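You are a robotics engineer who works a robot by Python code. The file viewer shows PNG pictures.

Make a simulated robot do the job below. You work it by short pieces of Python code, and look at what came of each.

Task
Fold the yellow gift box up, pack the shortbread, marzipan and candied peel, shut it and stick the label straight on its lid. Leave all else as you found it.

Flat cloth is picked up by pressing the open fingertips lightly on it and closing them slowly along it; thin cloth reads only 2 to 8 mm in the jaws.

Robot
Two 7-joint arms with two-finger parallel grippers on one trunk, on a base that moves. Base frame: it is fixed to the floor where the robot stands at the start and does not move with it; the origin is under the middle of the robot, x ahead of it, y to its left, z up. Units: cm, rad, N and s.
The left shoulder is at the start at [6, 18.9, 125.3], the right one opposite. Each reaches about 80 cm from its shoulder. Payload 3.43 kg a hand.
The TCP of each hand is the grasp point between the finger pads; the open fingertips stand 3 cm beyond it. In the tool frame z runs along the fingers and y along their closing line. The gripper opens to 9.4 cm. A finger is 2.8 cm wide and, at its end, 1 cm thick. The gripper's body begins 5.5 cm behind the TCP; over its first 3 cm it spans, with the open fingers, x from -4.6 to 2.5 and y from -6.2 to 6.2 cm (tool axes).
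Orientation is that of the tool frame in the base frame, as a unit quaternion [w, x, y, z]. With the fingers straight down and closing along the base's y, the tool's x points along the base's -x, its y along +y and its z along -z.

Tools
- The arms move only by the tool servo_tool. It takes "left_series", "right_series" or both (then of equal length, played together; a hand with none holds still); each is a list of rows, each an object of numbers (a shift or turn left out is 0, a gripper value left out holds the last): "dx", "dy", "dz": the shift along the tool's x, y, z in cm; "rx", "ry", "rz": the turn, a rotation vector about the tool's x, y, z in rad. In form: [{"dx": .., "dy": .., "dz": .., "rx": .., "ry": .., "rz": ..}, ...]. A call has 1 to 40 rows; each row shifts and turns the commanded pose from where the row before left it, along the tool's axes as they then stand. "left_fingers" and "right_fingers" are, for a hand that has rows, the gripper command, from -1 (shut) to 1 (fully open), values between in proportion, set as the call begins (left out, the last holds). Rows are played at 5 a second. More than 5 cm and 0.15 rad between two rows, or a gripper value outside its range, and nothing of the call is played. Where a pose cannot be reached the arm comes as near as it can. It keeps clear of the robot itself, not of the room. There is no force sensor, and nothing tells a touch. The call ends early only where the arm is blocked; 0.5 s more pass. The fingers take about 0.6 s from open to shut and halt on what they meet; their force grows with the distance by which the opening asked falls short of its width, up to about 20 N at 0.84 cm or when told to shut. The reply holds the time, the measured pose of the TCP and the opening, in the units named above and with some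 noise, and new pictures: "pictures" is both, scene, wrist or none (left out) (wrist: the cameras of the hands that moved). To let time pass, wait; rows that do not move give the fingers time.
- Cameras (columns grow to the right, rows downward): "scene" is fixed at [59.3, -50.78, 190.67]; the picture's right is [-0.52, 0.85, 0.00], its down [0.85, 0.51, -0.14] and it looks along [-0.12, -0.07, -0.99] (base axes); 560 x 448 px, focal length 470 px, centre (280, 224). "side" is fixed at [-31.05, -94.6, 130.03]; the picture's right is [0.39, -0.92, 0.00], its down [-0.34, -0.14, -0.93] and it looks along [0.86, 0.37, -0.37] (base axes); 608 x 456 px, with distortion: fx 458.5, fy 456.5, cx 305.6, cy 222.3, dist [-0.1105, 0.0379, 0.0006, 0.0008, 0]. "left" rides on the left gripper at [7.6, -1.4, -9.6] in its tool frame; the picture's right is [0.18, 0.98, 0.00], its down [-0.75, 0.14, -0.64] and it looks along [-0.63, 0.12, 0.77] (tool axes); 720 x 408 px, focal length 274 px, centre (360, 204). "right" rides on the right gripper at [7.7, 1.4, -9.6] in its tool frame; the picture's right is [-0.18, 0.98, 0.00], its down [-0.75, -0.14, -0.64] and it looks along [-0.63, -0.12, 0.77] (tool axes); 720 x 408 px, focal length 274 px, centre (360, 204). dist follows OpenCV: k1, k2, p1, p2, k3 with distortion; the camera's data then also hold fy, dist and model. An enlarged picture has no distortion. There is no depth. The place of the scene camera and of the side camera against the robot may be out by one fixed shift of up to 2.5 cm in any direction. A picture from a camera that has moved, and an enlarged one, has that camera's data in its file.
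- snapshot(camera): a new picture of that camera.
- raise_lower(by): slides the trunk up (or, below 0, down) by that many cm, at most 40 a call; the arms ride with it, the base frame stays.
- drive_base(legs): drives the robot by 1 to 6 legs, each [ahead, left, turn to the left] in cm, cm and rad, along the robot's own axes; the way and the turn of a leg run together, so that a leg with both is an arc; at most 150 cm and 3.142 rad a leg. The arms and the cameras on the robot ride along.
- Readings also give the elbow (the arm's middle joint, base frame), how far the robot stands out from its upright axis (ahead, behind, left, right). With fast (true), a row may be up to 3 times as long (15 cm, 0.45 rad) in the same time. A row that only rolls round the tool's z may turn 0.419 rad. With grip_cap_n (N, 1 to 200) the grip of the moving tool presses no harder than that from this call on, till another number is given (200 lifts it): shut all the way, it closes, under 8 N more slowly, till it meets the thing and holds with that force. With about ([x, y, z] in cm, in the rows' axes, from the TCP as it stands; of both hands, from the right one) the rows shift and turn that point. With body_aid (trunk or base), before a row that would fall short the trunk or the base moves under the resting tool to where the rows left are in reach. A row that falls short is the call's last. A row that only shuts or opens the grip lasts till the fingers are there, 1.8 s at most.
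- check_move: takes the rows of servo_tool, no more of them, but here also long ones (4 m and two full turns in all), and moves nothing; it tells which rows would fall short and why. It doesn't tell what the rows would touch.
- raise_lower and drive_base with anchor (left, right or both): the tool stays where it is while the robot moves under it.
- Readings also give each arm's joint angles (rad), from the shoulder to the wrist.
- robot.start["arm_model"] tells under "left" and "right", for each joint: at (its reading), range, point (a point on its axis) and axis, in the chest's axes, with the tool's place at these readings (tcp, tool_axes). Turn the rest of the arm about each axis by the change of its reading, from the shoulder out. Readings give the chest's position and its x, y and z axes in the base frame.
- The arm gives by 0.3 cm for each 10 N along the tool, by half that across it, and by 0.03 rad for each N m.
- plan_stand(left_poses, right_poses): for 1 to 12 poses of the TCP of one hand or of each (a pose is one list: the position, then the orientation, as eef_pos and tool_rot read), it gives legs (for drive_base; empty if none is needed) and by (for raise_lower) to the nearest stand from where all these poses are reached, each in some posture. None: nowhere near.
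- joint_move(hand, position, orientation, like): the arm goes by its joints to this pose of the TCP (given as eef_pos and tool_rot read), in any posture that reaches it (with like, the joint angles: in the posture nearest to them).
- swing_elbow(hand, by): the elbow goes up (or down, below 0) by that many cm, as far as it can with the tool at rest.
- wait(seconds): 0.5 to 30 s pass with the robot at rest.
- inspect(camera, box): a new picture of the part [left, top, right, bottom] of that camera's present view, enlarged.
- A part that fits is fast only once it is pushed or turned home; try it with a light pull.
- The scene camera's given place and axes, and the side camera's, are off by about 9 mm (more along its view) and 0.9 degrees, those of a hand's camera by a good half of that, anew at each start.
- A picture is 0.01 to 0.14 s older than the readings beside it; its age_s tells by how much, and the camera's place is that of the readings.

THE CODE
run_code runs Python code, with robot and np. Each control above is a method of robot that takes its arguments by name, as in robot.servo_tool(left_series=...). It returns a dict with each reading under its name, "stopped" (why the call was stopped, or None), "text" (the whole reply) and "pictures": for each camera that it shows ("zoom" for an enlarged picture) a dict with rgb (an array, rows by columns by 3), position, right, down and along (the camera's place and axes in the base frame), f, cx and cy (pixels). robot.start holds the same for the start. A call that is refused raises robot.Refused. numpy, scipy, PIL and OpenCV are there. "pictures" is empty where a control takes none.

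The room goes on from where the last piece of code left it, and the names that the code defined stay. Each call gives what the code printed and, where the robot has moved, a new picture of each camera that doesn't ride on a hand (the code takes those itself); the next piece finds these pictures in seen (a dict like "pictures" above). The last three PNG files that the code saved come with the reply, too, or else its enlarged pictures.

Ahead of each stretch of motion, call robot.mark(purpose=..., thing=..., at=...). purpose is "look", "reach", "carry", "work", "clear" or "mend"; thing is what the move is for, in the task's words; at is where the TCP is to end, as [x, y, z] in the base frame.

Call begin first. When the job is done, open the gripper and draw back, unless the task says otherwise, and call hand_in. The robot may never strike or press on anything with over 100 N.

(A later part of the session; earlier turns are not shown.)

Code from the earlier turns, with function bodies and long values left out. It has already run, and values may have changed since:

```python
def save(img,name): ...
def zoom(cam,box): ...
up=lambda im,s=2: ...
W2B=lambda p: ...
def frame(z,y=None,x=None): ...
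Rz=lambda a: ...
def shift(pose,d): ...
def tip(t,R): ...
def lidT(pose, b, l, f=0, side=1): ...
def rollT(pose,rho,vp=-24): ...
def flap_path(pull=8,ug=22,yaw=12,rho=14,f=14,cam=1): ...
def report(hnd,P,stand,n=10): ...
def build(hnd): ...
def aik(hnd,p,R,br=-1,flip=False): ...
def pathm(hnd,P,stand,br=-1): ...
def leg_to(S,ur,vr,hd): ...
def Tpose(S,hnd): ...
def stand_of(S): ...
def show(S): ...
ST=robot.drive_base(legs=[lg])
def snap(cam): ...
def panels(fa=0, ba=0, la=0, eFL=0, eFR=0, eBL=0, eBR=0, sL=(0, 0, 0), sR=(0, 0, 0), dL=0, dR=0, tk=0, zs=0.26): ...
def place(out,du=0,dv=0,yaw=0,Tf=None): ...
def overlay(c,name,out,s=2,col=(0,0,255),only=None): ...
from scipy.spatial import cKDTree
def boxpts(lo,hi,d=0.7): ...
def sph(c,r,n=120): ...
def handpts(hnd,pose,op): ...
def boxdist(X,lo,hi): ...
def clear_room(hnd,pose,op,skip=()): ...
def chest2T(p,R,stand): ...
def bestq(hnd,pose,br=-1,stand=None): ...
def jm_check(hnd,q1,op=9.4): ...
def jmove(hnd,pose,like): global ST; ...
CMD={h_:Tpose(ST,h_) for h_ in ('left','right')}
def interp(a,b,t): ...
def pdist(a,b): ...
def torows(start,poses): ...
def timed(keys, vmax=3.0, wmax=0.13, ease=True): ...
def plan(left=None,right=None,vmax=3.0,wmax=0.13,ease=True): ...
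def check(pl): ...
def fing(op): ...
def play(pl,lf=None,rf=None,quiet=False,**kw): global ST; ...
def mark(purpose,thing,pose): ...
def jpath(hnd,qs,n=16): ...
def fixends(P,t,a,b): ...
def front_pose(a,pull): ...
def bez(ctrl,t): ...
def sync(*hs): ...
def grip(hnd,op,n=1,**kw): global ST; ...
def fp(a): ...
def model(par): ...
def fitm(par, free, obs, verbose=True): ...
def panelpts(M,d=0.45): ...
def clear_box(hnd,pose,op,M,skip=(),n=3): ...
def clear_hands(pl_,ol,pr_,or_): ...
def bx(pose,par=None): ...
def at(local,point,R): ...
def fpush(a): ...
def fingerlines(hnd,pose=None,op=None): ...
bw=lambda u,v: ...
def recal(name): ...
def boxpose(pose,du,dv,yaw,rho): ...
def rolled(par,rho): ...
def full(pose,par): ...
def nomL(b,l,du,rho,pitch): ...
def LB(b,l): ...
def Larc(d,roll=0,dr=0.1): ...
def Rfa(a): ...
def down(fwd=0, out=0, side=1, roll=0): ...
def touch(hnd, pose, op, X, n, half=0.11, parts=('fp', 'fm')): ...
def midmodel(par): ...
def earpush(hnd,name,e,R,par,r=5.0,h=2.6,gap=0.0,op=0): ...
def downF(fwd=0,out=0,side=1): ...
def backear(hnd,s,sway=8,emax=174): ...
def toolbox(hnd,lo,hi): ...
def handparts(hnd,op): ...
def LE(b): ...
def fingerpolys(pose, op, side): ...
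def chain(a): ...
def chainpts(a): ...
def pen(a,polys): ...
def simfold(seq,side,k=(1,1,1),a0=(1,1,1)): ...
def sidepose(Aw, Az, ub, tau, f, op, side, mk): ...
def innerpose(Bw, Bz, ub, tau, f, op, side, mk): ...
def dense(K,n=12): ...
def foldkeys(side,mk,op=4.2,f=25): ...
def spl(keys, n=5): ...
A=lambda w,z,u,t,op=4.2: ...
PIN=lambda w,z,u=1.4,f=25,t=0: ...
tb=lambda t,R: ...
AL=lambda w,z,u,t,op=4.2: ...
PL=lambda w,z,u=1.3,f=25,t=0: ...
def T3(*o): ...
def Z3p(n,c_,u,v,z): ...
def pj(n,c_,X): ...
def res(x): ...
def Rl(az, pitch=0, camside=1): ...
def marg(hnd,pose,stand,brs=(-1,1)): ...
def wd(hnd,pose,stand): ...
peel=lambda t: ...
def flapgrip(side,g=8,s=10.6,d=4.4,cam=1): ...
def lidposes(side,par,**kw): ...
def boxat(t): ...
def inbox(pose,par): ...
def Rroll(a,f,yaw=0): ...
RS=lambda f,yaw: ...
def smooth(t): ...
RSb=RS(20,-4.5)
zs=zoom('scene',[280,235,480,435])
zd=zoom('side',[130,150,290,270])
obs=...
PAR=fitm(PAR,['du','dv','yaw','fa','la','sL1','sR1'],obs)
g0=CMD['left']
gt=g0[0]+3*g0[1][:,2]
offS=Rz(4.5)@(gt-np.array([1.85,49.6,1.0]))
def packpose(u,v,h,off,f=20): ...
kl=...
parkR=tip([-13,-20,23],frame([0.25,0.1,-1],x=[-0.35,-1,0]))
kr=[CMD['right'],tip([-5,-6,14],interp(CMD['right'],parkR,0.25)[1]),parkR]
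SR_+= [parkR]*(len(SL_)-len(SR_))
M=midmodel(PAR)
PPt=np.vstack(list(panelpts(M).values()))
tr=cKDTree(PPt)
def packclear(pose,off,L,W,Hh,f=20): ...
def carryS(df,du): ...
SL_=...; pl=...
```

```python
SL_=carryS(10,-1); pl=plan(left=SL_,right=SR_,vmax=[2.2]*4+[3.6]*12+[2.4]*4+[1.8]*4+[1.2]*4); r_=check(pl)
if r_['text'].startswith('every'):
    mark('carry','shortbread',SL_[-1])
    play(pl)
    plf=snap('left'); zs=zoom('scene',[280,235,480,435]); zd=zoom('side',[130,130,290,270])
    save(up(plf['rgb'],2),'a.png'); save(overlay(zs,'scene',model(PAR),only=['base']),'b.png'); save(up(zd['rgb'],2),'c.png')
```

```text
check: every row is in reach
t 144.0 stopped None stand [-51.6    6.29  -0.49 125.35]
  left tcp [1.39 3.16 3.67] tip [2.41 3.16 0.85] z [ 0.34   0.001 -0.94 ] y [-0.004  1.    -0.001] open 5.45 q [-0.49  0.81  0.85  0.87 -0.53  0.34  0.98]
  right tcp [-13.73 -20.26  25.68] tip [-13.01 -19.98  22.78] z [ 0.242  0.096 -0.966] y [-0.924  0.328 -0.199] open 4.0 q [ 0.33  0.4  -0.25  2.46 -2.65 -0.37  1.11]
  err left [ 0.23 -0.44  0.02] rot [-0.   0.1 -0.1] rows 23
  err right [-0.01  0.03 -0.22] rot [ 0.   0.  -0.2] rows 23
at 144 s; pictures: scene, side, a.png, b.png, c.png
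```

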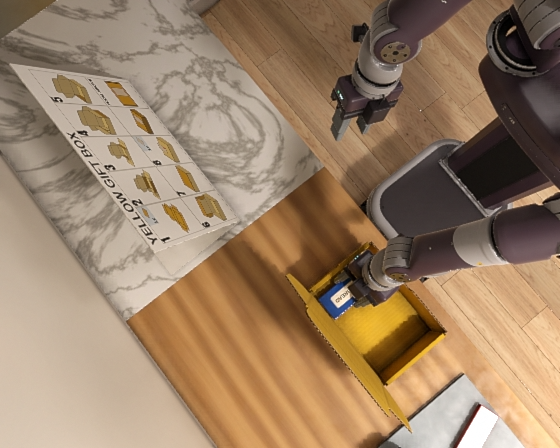

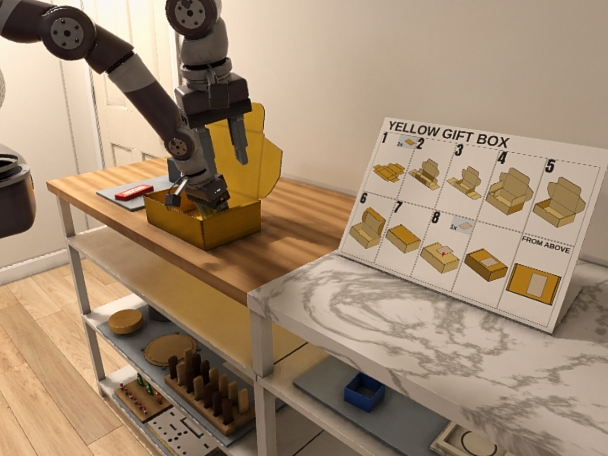

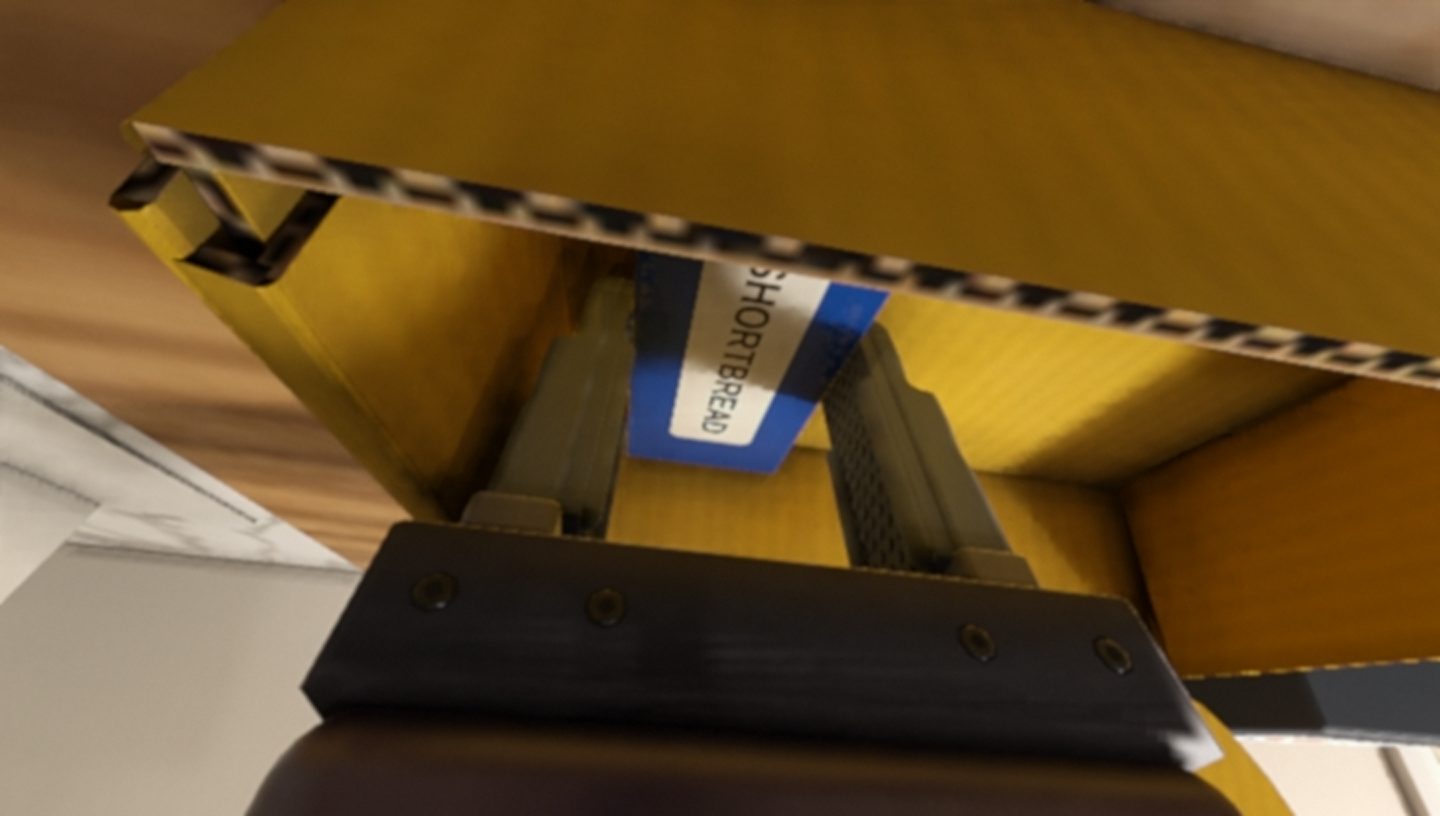

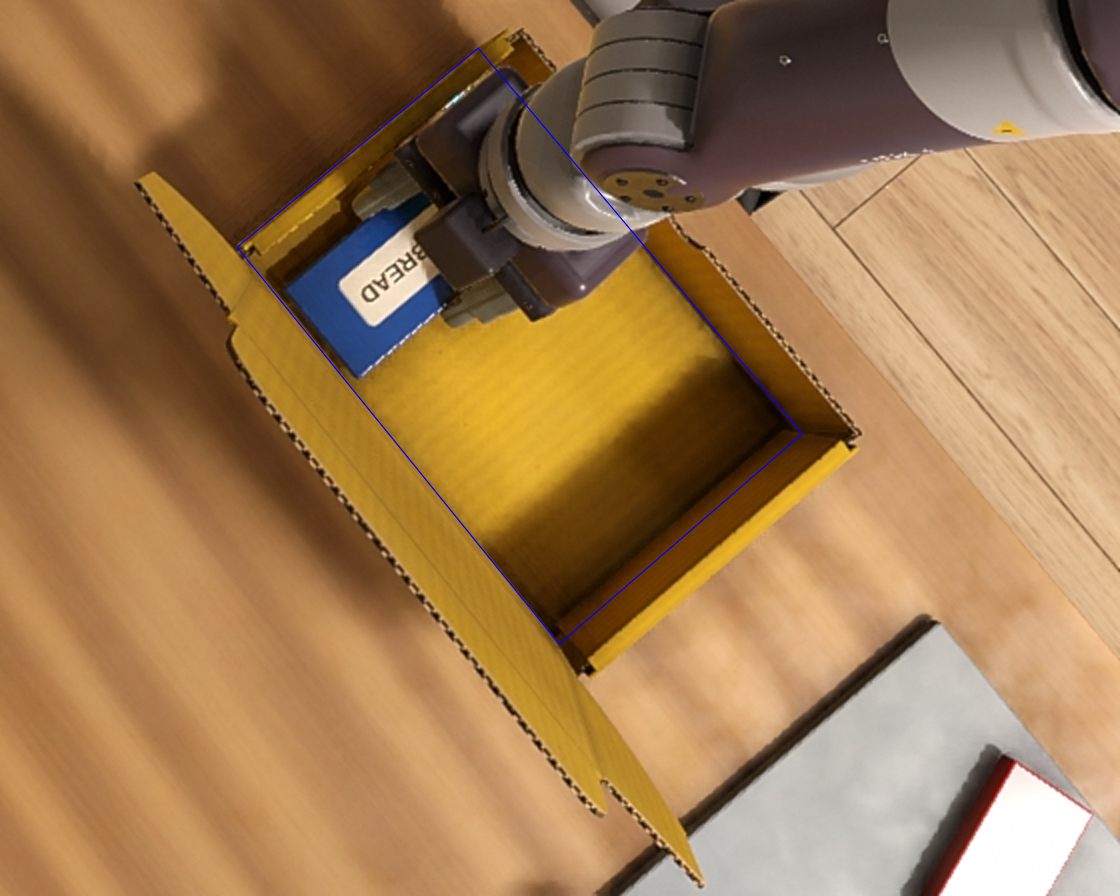

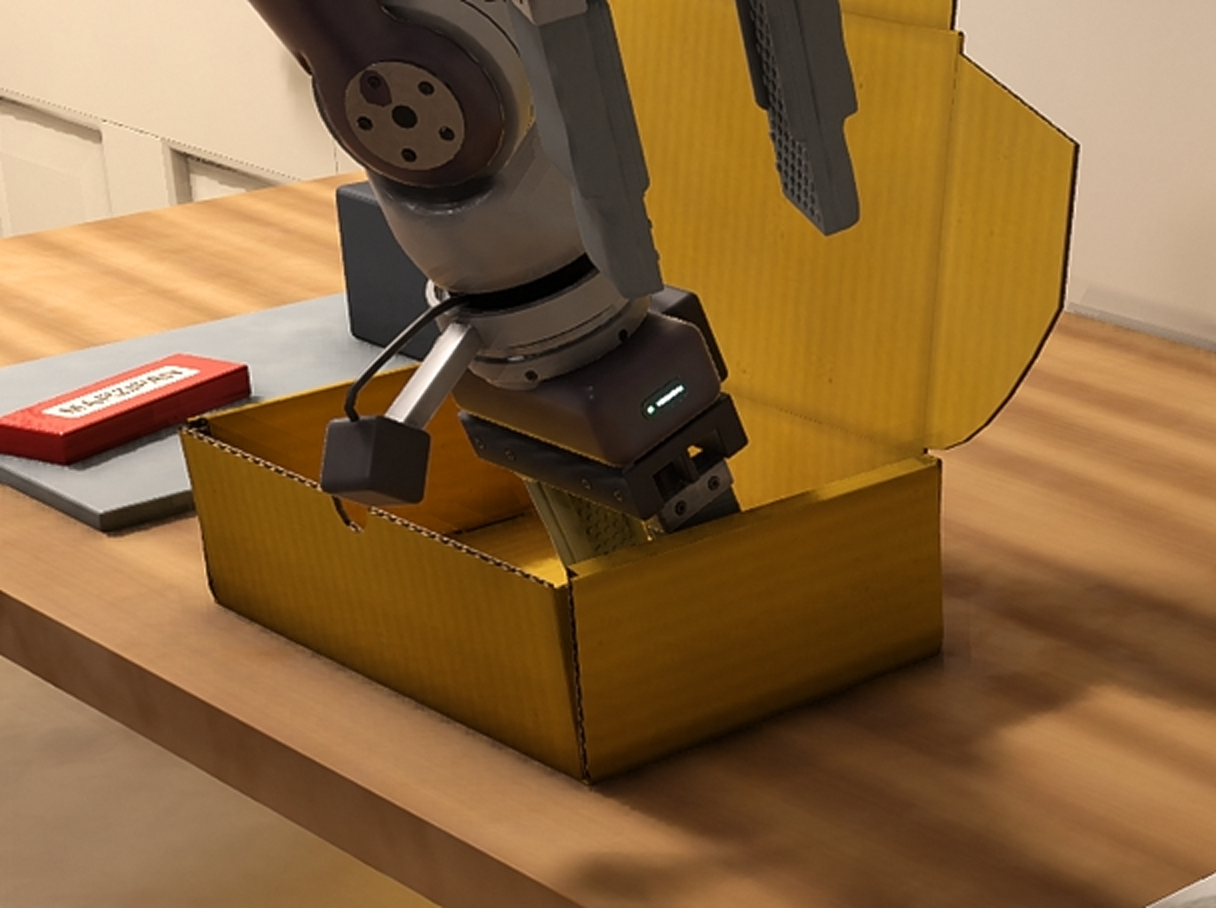

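```python
c0=CMD['left']
RM=RS(20,17.7); gM=tip(np.array([0.62,41.16,1.6])+Rz(17.7)@np.array([0.25,0,0]),RM)
kl=[shift(c0,[0,0,0.05]),shift(c0,[-0.2,0.15,2.4]),shift(c0,[-1.0,2.5,7.3]),tip([0,16,11],RS(21,5)),tip([-0.6,29,10.5],RS(21,12)),tip([0,39.3,6.3],RS(20,17)),shift(gM,[-0.2,-0.1,2.0]),gM]
SL_=spl(kl,4)
print([clear_box('left',P,6.0,M,n=1)[0][0] for P in SL_],[clear_room('left',P,6.0)[0] for P in SL_[-10:]])
pl=plan(left=SL_,vmax=[1.8]*4+[3.0]*4+[3.6]*12+[2.4]*4+[1.3]*4); pl['left']=[c0,c0]+pl['left']; r_=check(pl)
if r_['text'].startswith('every'):
    mark('reach','marzipan',gM)
    play(pl,lf=6.05)
    plf=snap('left'); zs=zoom('scene',[280,235,480,435]); zd2=zoom('side',[95,160,165,215])
    save(up(plf['rgb'],2),'a.png'); save(overlay(zs,'scene',model(PAR),only=['base']),'b.png'); save(up(zd2['rgb'],2),'c.png')
```

```text
[0.7, 0.8, 0.8, 1.0, 1.3, 1.8, 2.9, 4.0, 6.0, 6.5, 4.7, 3.3, 3.5, 3.6, 3.2, 4.4, 6.7, 9.2, 11.3, 12.7, 12.9, 13.1, 13.3, 13.4, 13.4, 13.4, 13.4, 13.3] [6.16, 4.87, 4.21, 3.53, 2.85, 2.17, 1.67, 1.17, 0.67, 0.17]
check: every row is in reach
t 148.4 stopped None stand [-51.66   6.28  -0.49 125.47]
  left tcp [-0.09 40.7   4.43] tip [ 0.89 41.02  1.61] z [ 0.326  0.106 -0.939] y [-0.307  0.952  0.001] open 6.09 q [ 0.34  1.01  0.17  1.66 -0.15 -0.05  0.13]
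  right tcp [-13.74 -20.05  25.7 ] tip [-13.02 -19.77  22.8 ] z [ 0.24   0.094 -0.966] y [-0.924  0.327 -0.198] open 4.0 q [ 0.33  0.41 -0.26  2.47 -2.64 -0.37  1.1 ]
  err left [ 0.03 -0.23  0.01] rot [ 0.  -0.   0.2] rows 19
at 148 s; pictures: scene, side, a.png, b.png, c.png
```

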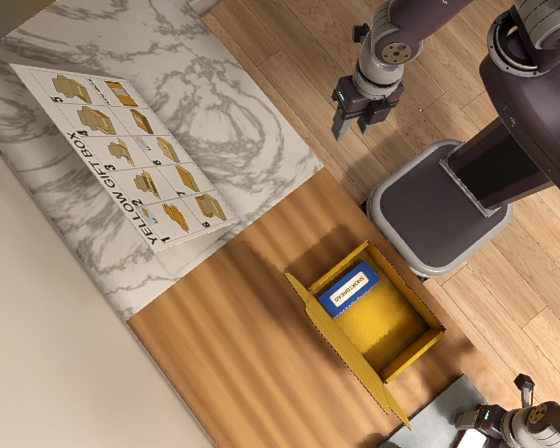

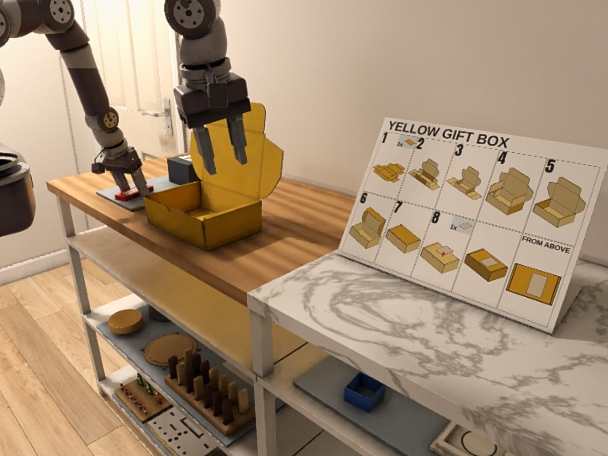

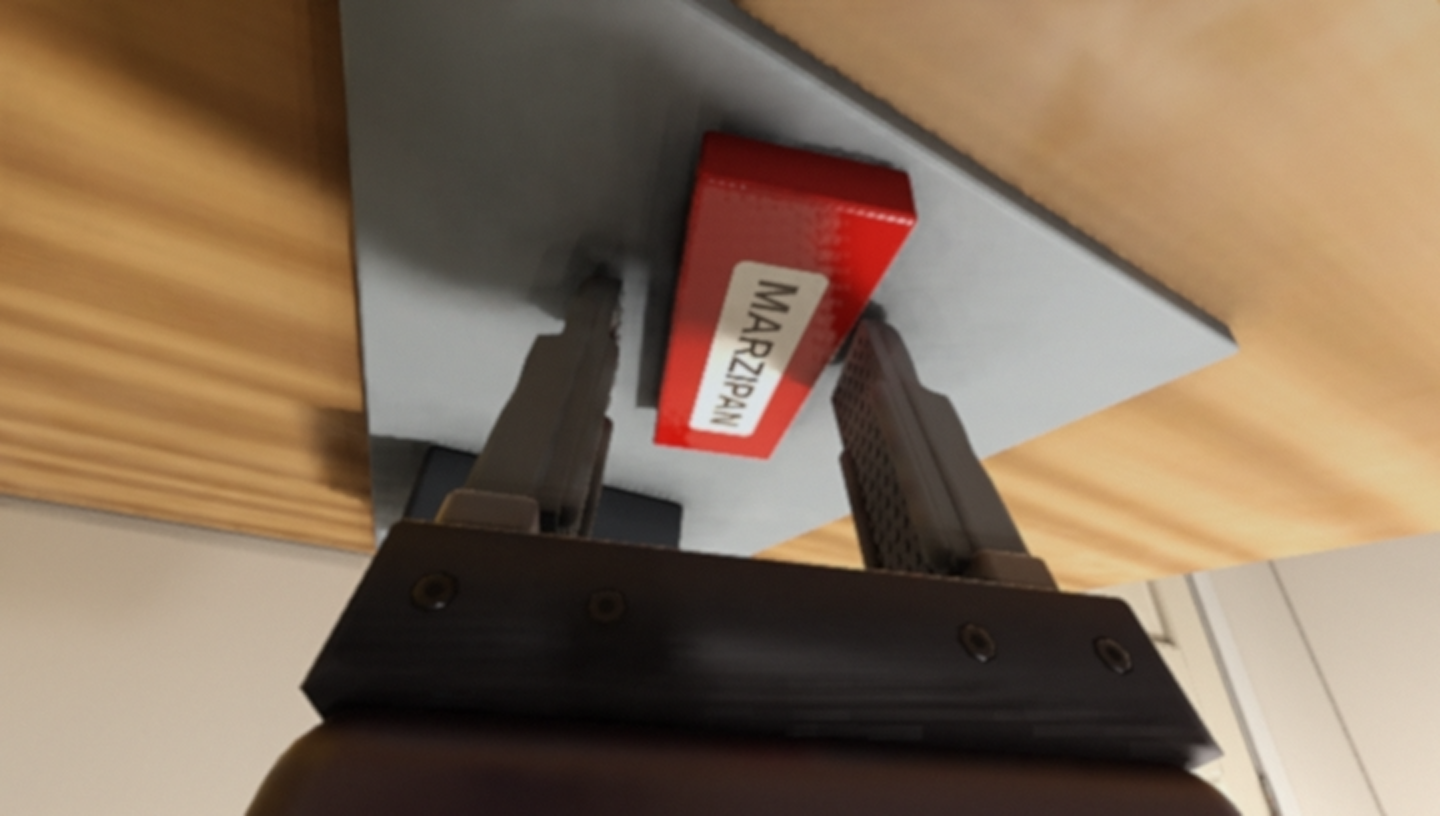

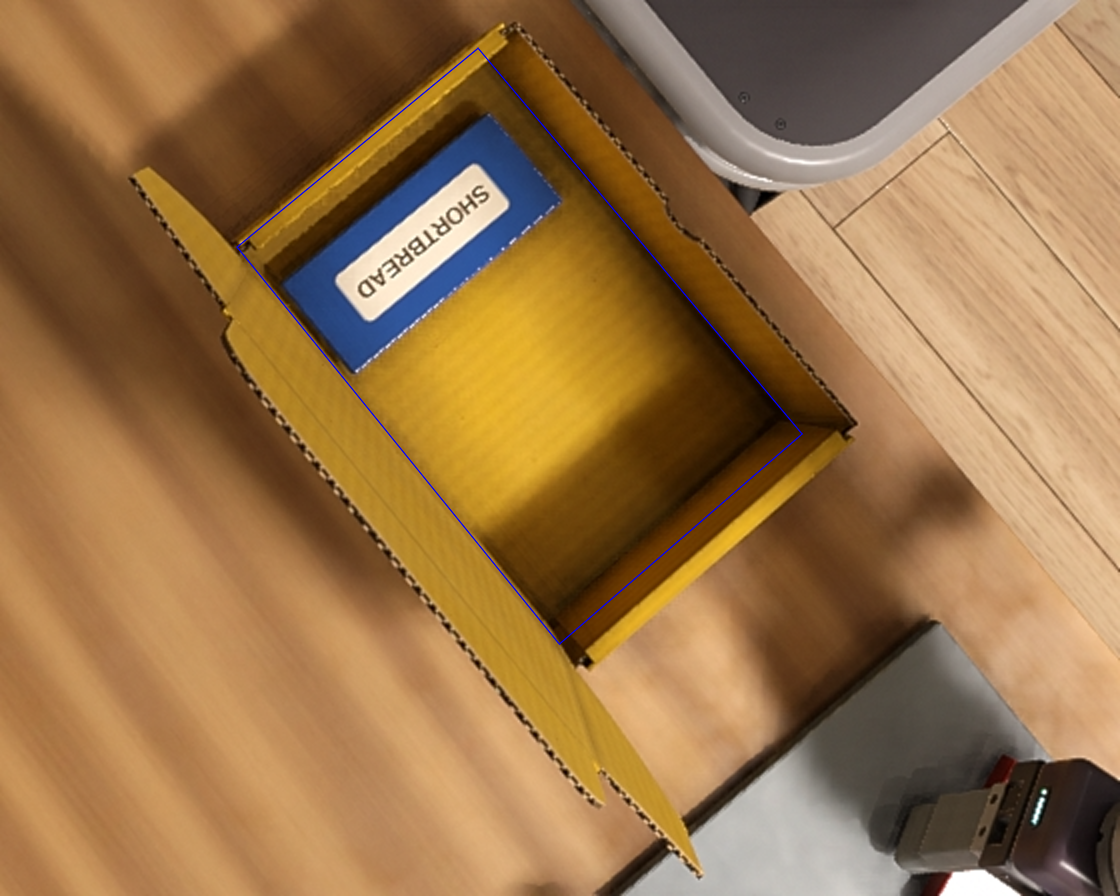

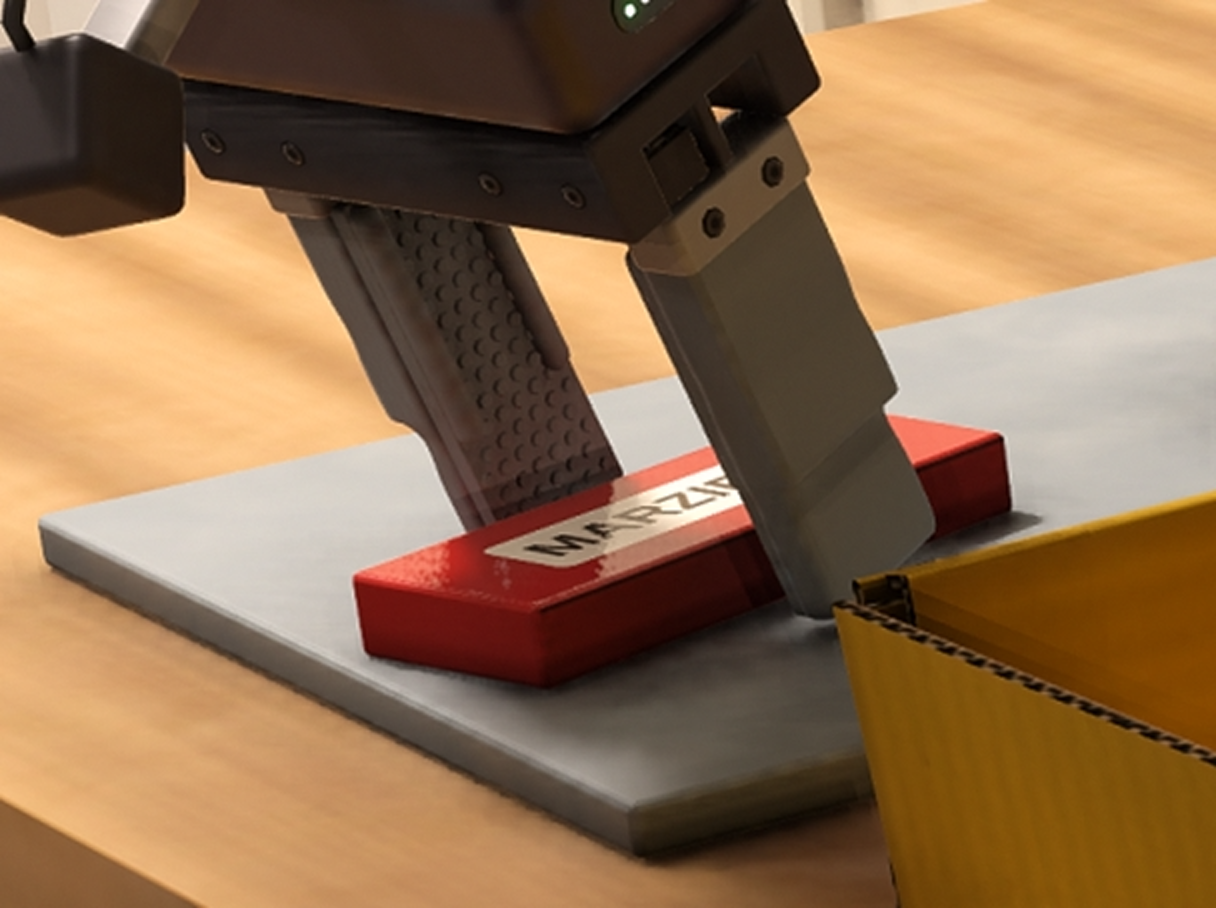

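```python
obs=[('scene',zs,'dustL',5,701,874),('scene',zs,'dustR',5,135,178),('scene',zs,'front',5,853,426),('scene',zs,'outL',1,851,437),('scene',zs,'outL',2,590,662),('scene',zs,'lid',2,600,769),('scene',zs,'lid',1,227,314),('scene',zs,'front',1,515,26)]
PAR=fitm(PAR,['du','dv','yaw'],obs); M=midmodel(PAR); PPt=np.vstack(list(panelpts(M).values())); tr=cKDTree(PPt)
sb=np.array([inbox((Z3p('scene',zs,u,v,1.62),np.eye(3)),PAR)[0] for u,v in ((283,287),(354,373),(561,205),(490,114))]); print(sb.round(2))
def nudge(hnd,d): CMD[hnd]=shift(CMD[hnd],d)   # correct my record of the commanded pose
nudge('left',[0.08,-0.28,0.0])
play({'left':[gM]*3},lf=0,grip_cap_n=12)
g0=CMD['left']; offM=np.array([0.27,0,0.6])
P=lambda u,v,h,d=0:bx(tip(np.array([u,v,0.22+h])+offM,down(20+d,0,1)))
vM=sb[1:3,1].max()+1.05+2.05
kl=[g0,shift(g0,[-0.2,-0.6,3.4]),tip([0.3,35,9.8],RS(22,12)),tip([0.6,24,12],RS(22,5)),P(0.3,3.5,9.2,1),P(0.5,vM+0.8,4.5),P(0.6,vM+0.55,1.3),P(0.6,vM+0.05,0.05)]
SL_=spl(kl,4); print(vM,[packclear(Q,offM,10.75,4.1,1.4)[0] for Q in SL_],min(clear_box('left',Q,4.1,M,skip=(('f','base'),),n=1) for Q in SL_))
pl=plan(left=SL_,vmax=[2.2]*4+[3.6]*12+[2.4]*4+[1.8]*4+[0.9]*4); r_=check(pl)
if r_['text'].startswith('every') and 3.6<ST['left_opening']<4.4:
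    mark('carry','marzipan',SL_[-1])
    play(pl)
    plf=snap('left'); zs=zoom('scene',[280,235,480,435])
    save(up(plf['rgb'],2),'a.png'); save(overlay(zs,'scene',model(PAR),only=['base']),'b.png')
```

```text
{'du': 1.25, 'fa': 84.89, 'dv': 9.15, 'yaw': 0.65, 'eFL': 88, 'eFR': 90, 'ba': 86.5, 'la': -7.06, 'dL': 0.11, 'dR': 1.05, 'eBR': 90, 'eBL': 88, 'sR1': 88.75, 'sR2': 80, 'sR3': 98, 'sL1': 88.98, 'sL2': 82, 'sL3': 98}
res [ 3.  4. -3. -4.  2. -1.  3. -1. -1.  6.  0.  1. -2. -3. -2. -2.]
[[ 7.19 -8.75  1.62]
 [ 7.17 -3.6   1.62]
 [-5.48 -3.34  1.62]
 [-5.7  -8.74  1.62]]
t 150.0 stopped None stand [-51.64   6.29  -0.49 125.47]
  left tcp [-0.23 41.13  4.34] tip [ 0.74 41.44  1.52] z [ 0.324  0.106 -0.94 ] y [-0.309  0.951  0.   ] open 4.17 q [ 0.35  1.03  0.14  1.67 -0.2  -0.05  0.17]
  right tcp [-13.73 -20.06  25.7 ] tip [-13.01 -19.78  22.8 ] z [ 0.24   0.094 -0.966] y [-0.924  0.327 -0.198] open 4.0 q [ 0.33  0.41 -0.26  2.47 -2.64 -0.37  1.1 ]
  err left [-0.11  0.2  -0.08] rot [-0.   0.1  0.3] rows 3
-0.23806769231795766 [16.6, 16.5, 16.3, 16.0, 15.2, 13.5, 11.6, 9.6, 7.3, 5.4, 4.2, 4.0, 3.8, 3.5, 3.1, 2.7, 2.5, 2.2, 2.1, 2.0, 1.9, 1.8, 1.8, 1.4, 1.1, 1.1, 0.8, 0.9] [(2.9, 'cam', 'front')]
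check: every row is in reach
t 153.8 stopped None stand [-51.65   6.26  -0.49 125.21]
  left tcp [1.02 9.17 3.73] tip [2.05 9.19 0.91] z [ 0.342  0.009 -0.939] y [-0.017  1.     0.004] open 4.17 q [-0.38  1.18 -0.09  1.71  1.66 -0.14 -1.28]
  right tcp [-13.71 -20.22  25.6 ] tip [-12.98 -19.93  22.7 ] z [ 0.242  0.096 -0.966] y [-0.924  0.328 -0.199] open 4.0 q [ 0.33  0.42 -0.3   2.48 -2.65 -0.37  1.11]
  err left [-0.07  0.21  0.04] rot [ 0.2 -0.   0.3] rows 17
at 154 s; pictures: scene, side, a.png, b.png
```

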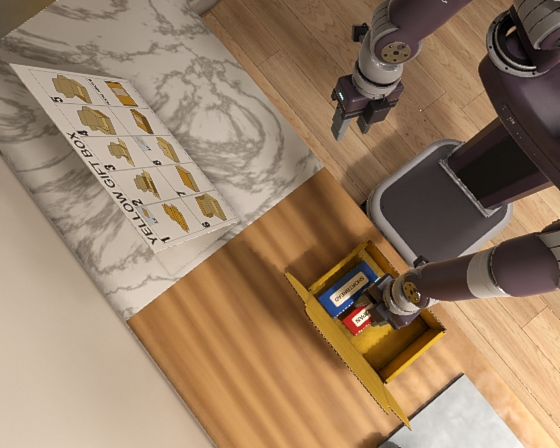

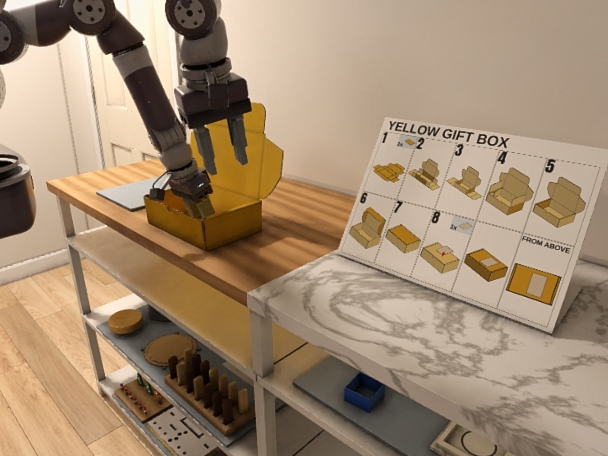

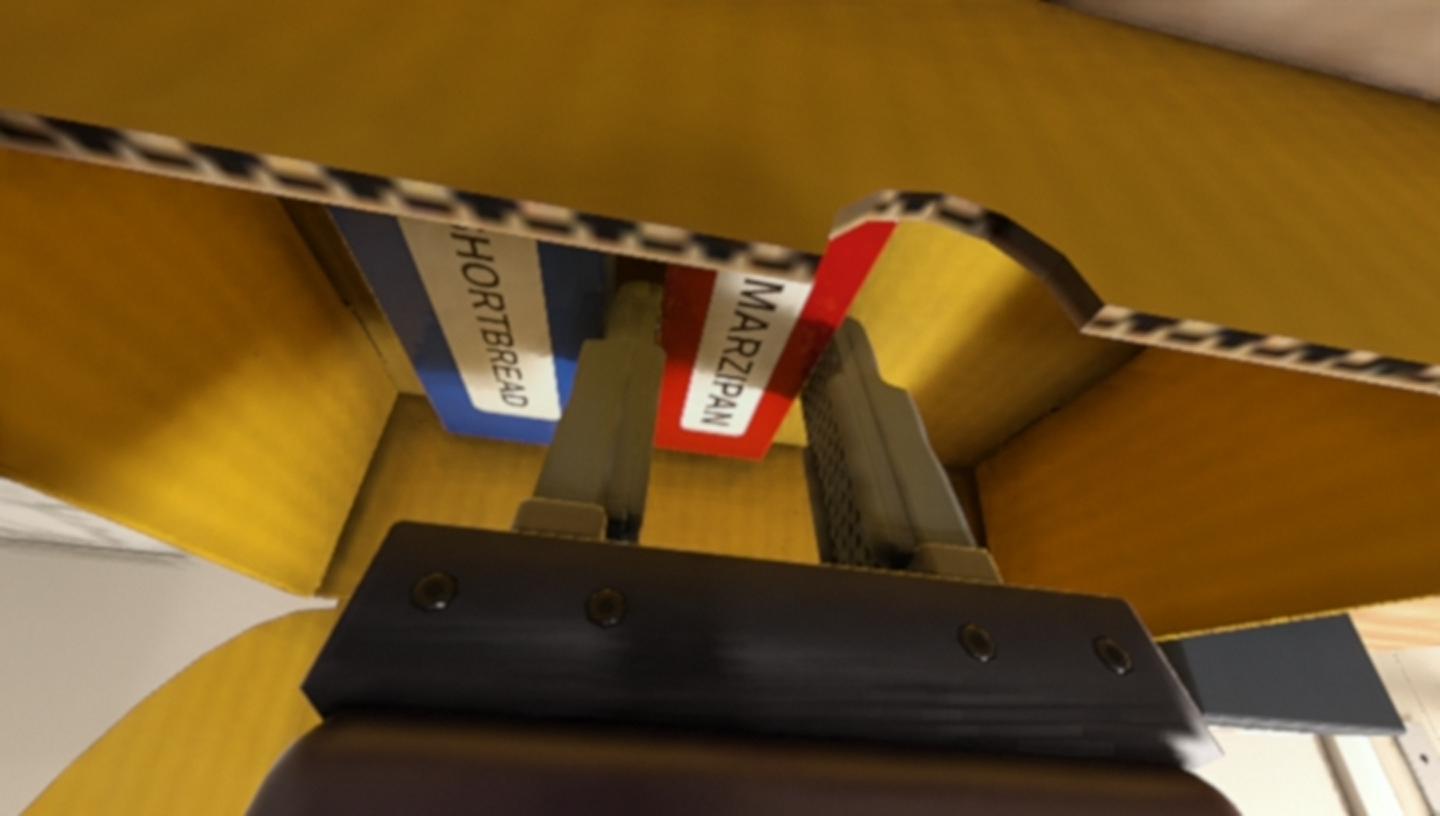

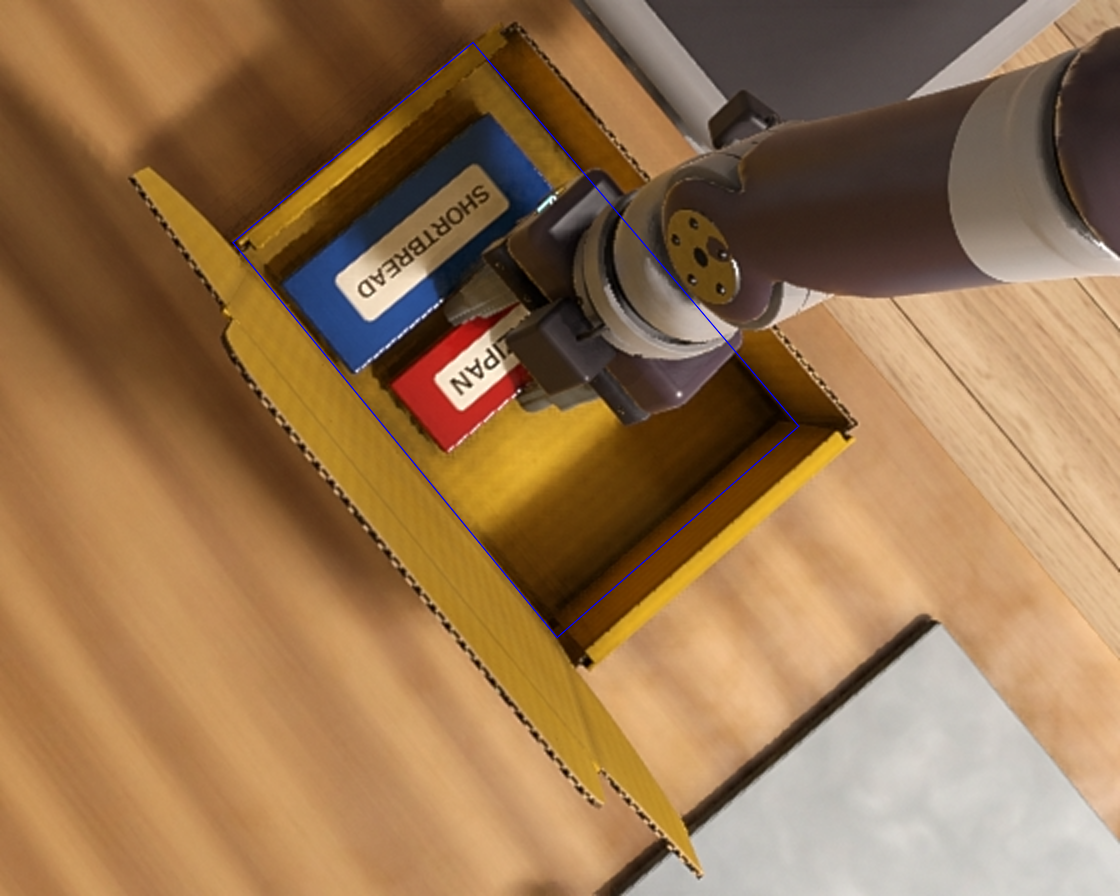

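```python
c0=CMD['left']; c1=shift(c0,[0,-0.65,-0.08])
play({'left':[interp(c0,c1,0.5),c1]},quiet=True)
kl=[shift(c1,[0,0,0.05]),shift(c1,[-0.1,0.2,2.3]),shift(c1,[-0.6,2.6,7.4]),tip([1.5,21,12],RS(21,2)),tip([4.5,33,14],RS(20,4))]
SL_=spl(kl,4)
print([clear_box('left',Q,4.8,M,n=1)[0][0] for Q in SL_])
pl=plan(left=SL_,vmax=[1.8]*4+[3.0]*4+[3.6]*8); pl['left']=[c1,c1]+pl['left']; r_=check(pl)
if r_['text'].startswith('every'):
    mark('reach','candied peel',SL_[-1])
    play(pl,lf=4.8)
    plf=snap('left'); zb=zoom('scene',[350,120,530,300]); zz=zoom('side',[0,200,340,456])
    save(up(plf['rgb'],2),'a.png')
    st=stand_of(ST); sq=lambda z_,h=23:np.array([[st[0]+a*h,st[1]+b*h,z_] for a,b in ((1,1),(1,-1),(-1,-1),(-1,1))])
    save(overlay(zb,'scene',{'a':sq(-88+5),'b':sq(-88+22)}),'b.png')
    save(overlay(zz,'side',{'p%d'%i:np.array([[-11.25,77,z_],[-11.25,-20,z_]]) for i,z_ in enumerate((0,-21,-50,-80,-88))}|{'q':np.array([[-11.25,77,0],[-11.25,77,-88]])}),'c.png')
```

```text
[0.8, 1.3, 1.9, 2.5, 3.7, 5.1, 6.3, 6.1, 4.5, 3.3, 3.6, 4.5, 4.7, 5.9, 5.2, 5.6]
check: left hand would fall short: row 11, 12, 13 (row 11: joint 5 at its end (1 is at the shoulder); short by 2.9 cm and 0.017 rad; another posture of the arm reaches the last pose; with body_aid the robot looks for a place from which the rows are in reach)
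at 155 s; pictures: scene, side
```

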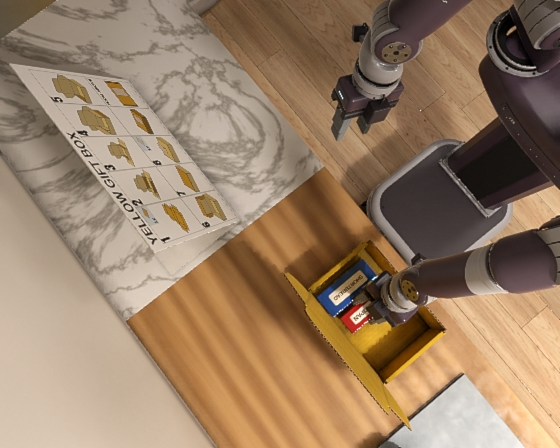

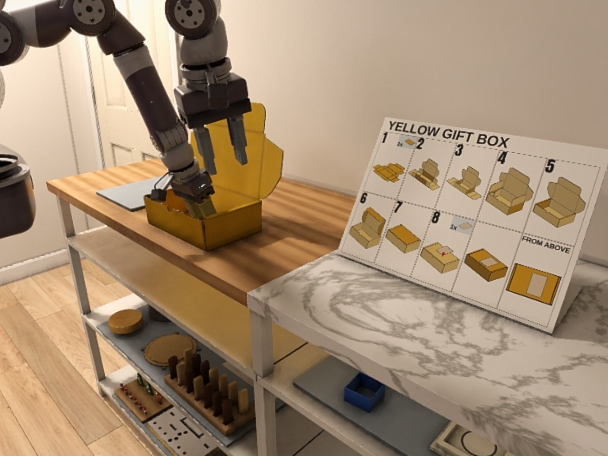

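```python
for f1,f2 in ((28,32),(32,36),(36,40)):
    kl=[shift(c1,[0,0,0.05]),shift(c1,[-0.1,0.2,2.3]),tip([1.3,11.5,8.3],RS(23,1)),tip([1.5,21,12],RS(f1,2)),tip([4.5,33,14],RS(f2,8))]
    SL_=spl(kl,4)
    pl=plan(left=SL_,vmax=[1.8]*4+[3.0]*4+[3.6]*8); pl['left']=[c1,c1]+pl['left']; r_=check(pl)
    if r_['text'].startswith('every'): break
print(f1,f2,[clear_box('left',Q,4.8,M,n=1)[0][0] for Q in SL_])
if r_['text'].startswith('every'):
    mark('reach','candied peel',SL_[-1])
    play(pl,lf=4.8)
    plf=snap('left'); zb=zoom('scene',[350,120,530,300]); zz=zoom('side',[0,200,340,456])
    save(up(plf['rgb'],2),'a.png')
    st=stand_of(ST); sq=lambda z_,h=23:np.array([[st[0]+a*h,st[1]+b*h,z_] for a,b in ((1,1),(1,-1),(-1,-1),(-1,1))])
    save(overlay(zb,'scene',{'a':sq(-88+5),'b':sq(-88+22)}),'b.png')
    save(overlay(zz,'side',{'p%d'%i:np.array([[-11.25,77,z_],[-11.25,-20,z_]]) for i,z_ in enumerate((0,-21,-50,-80,-88))}|{'q':np.array([[-11.25,77,0],[-11.25,77,-88]])}),'c.png')
```

```text
check: every row is in reach
28 32 [0.8, 1.3, 1.9, 2.5, 3.7, 5.1, 6.4, 5.6, 4.0, 3.0, 3.4, 4.4, 4.5, 5.7, 5.2, 5.6]
t 158.1 stopped None stand [-51.66   6.31  -0.49 125.59]
  left tcp [ 2.69 32.85 16.47] tip [ 4.25 33.07 13.92] z [ 0.522  0.076 -0.85 ] y [-0.139  0.99   0.003] open 4.85 q [ 0.17  0.71  0.12  1.92 -0.06 -0.17  0.04]
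  right tcp [-13.72 -20.16  25.55] tip [-12.99 -19.87  22.65] z [ 0.242  0.096 -0.966] y [-0.924  0.325 -0.199] open 4.0 q [ 0.33  0.43 -0.3   2.49 -2.64 -0.36  1.09]
  err left [-0.24  0.07 -0.07] rot [0.1 0.2 0. ] rows 13
at 158 s; pictures: scene, side, a.png, b.png, c.png
```

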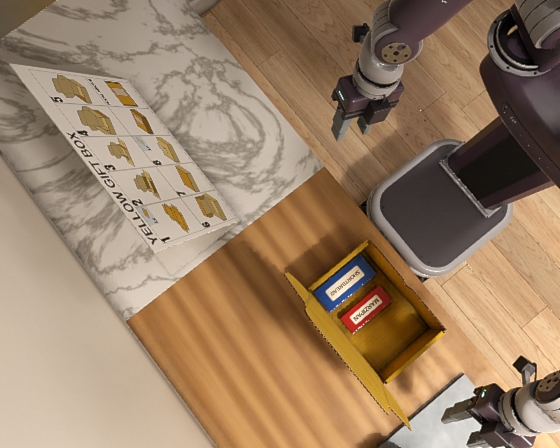

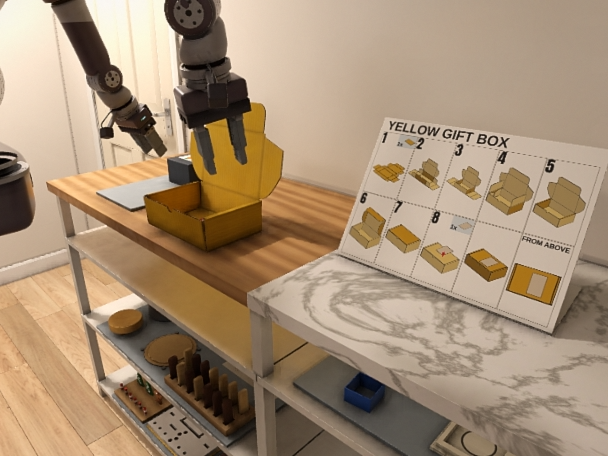

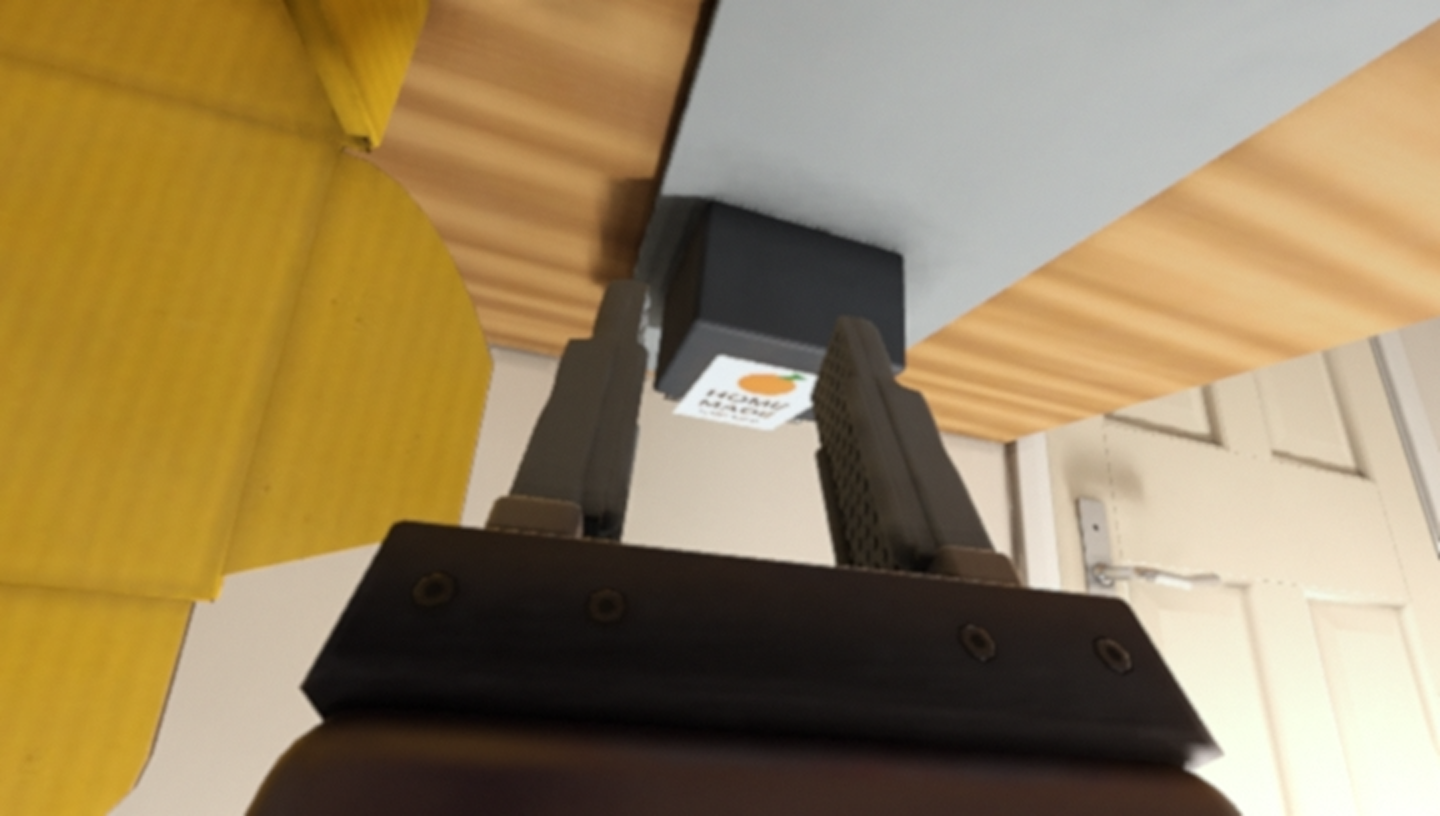

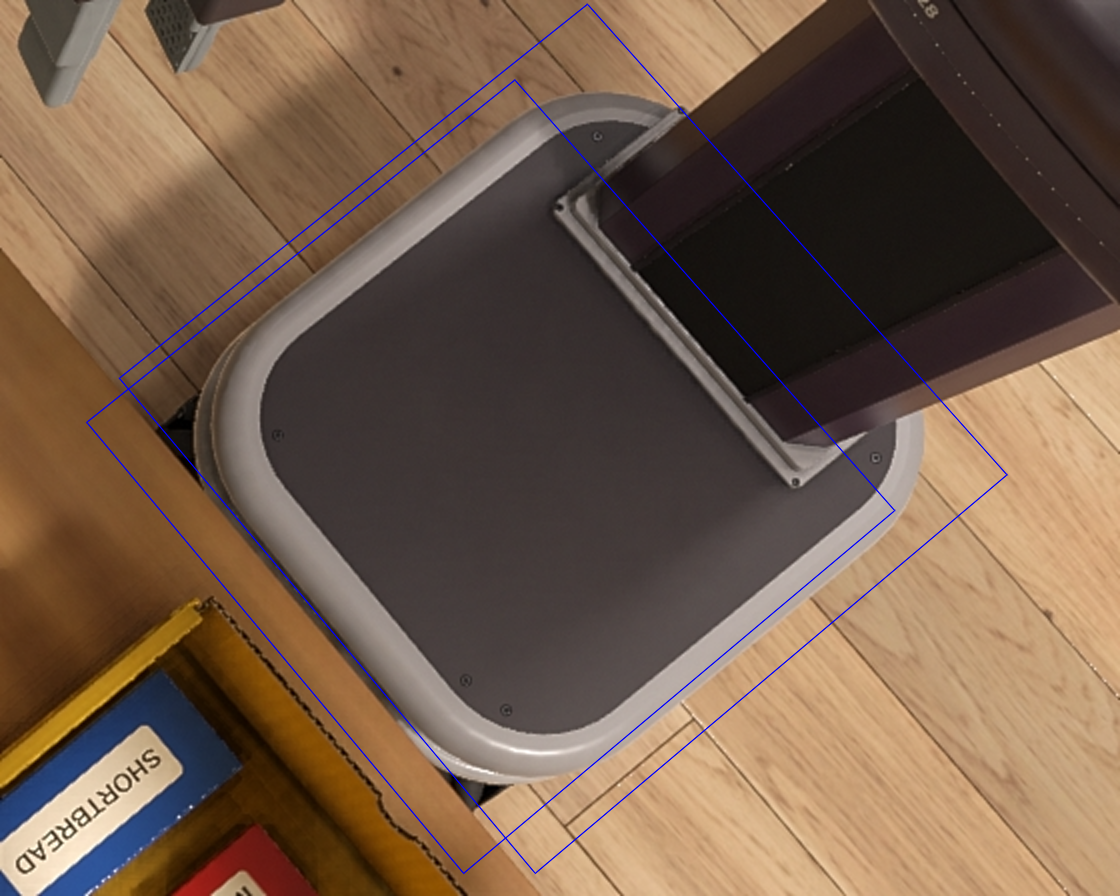

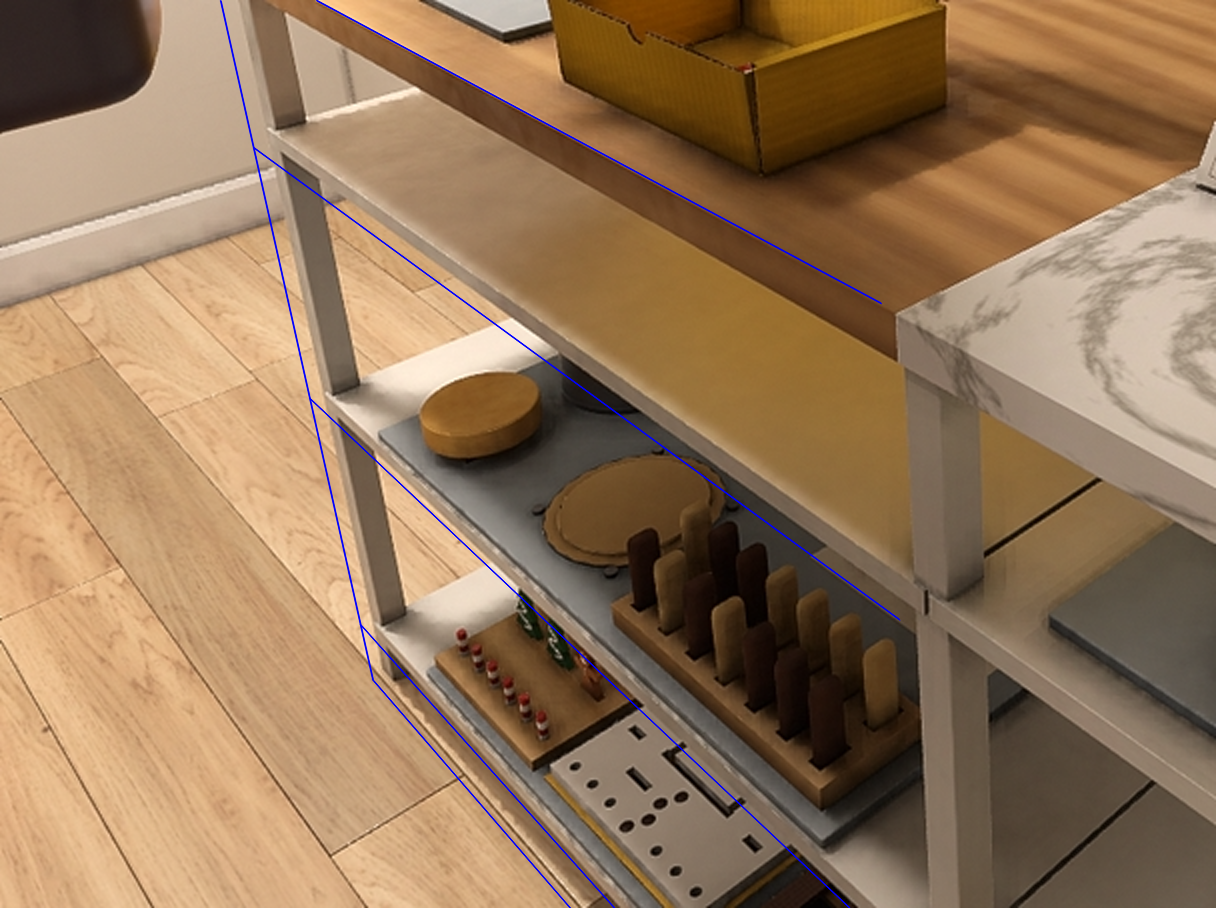

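```python
leg=leg_to(ST,-36.6,14,0); print(leg)
st0=stand_of(ST); d_=np.array([-36.3-st0[0],14-st0[1],0])
for t in (0.3,0.6,1.0): print(clear_box('left',shift(CMD['left'],d_*t),4.8,M,n=1),clear_room('left',shift(CMD['left'],d_*t),4.8),clear_box('right',shift(CMD['right'],d_*t),4,M,n=1),clear_room('right',shift(CMD['right'],d_*t),4))
mark('reach','candied peel',shift(CMD['left'],d_))
ST=robot.drive_base(legs=[leg]); show(ST); print(W2B(list(ST['robot x, y, heading'][:2])+[0]).round(2))
sync()
plf=snap('left'); save(up(plf['rgb'],2),'a.png')
zl=zoom('left',[280,90,480,270]); save(up(zl['rgb'],2),'b.png')
```

```text
[15.35459576126028, 7.736398038787568, 0.009162667740444275]
[(5.4, 'fm', 'dustL')] (7.4, 'fm', 'disp') [(19.9, 'fm', 'dustR')] (19.92, 'body', 'card2')
[(6.3, 'body', 'dustL')] (5.07, 'fm', 'disp') [(15.0, 'fm', 'dustR')] (16.14, 'body', 'card2')
[(9.0, 'body', 'dustL')] (4.91, 'fm', 'disp') [(8.8, 'fm', 'dustR')] (11.6, 'body', 'card2')
t 160.2 stopped None stand [-3.6090e+01  1.4110e+01  5.0000e-02  1.2559e+02]
  left tcp [17.87 41.06 16.64] tip [19.43 41.31 14.09] z [ 0.521  0.082 -0.85 ] y [-0.15   0.989  0.004] open 4.85 q [ 0.17  0.71  0.12  1.92 -0.05 -0.17  0.03]
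  right tcp [  2.1  -12.15  25.73] tip [  2.82 -11.85  22.83] z [ 0.24   0.099 -0.966] y [-0.928  0.315 -0.198] open 4.0 q [ 0.33  0.43 -0.3   2.49 -2.64 -0.36  1.09]
[-36.3   14.3  -88.04]
at 160 s; pictures: scene, side, a.png, b.png
```

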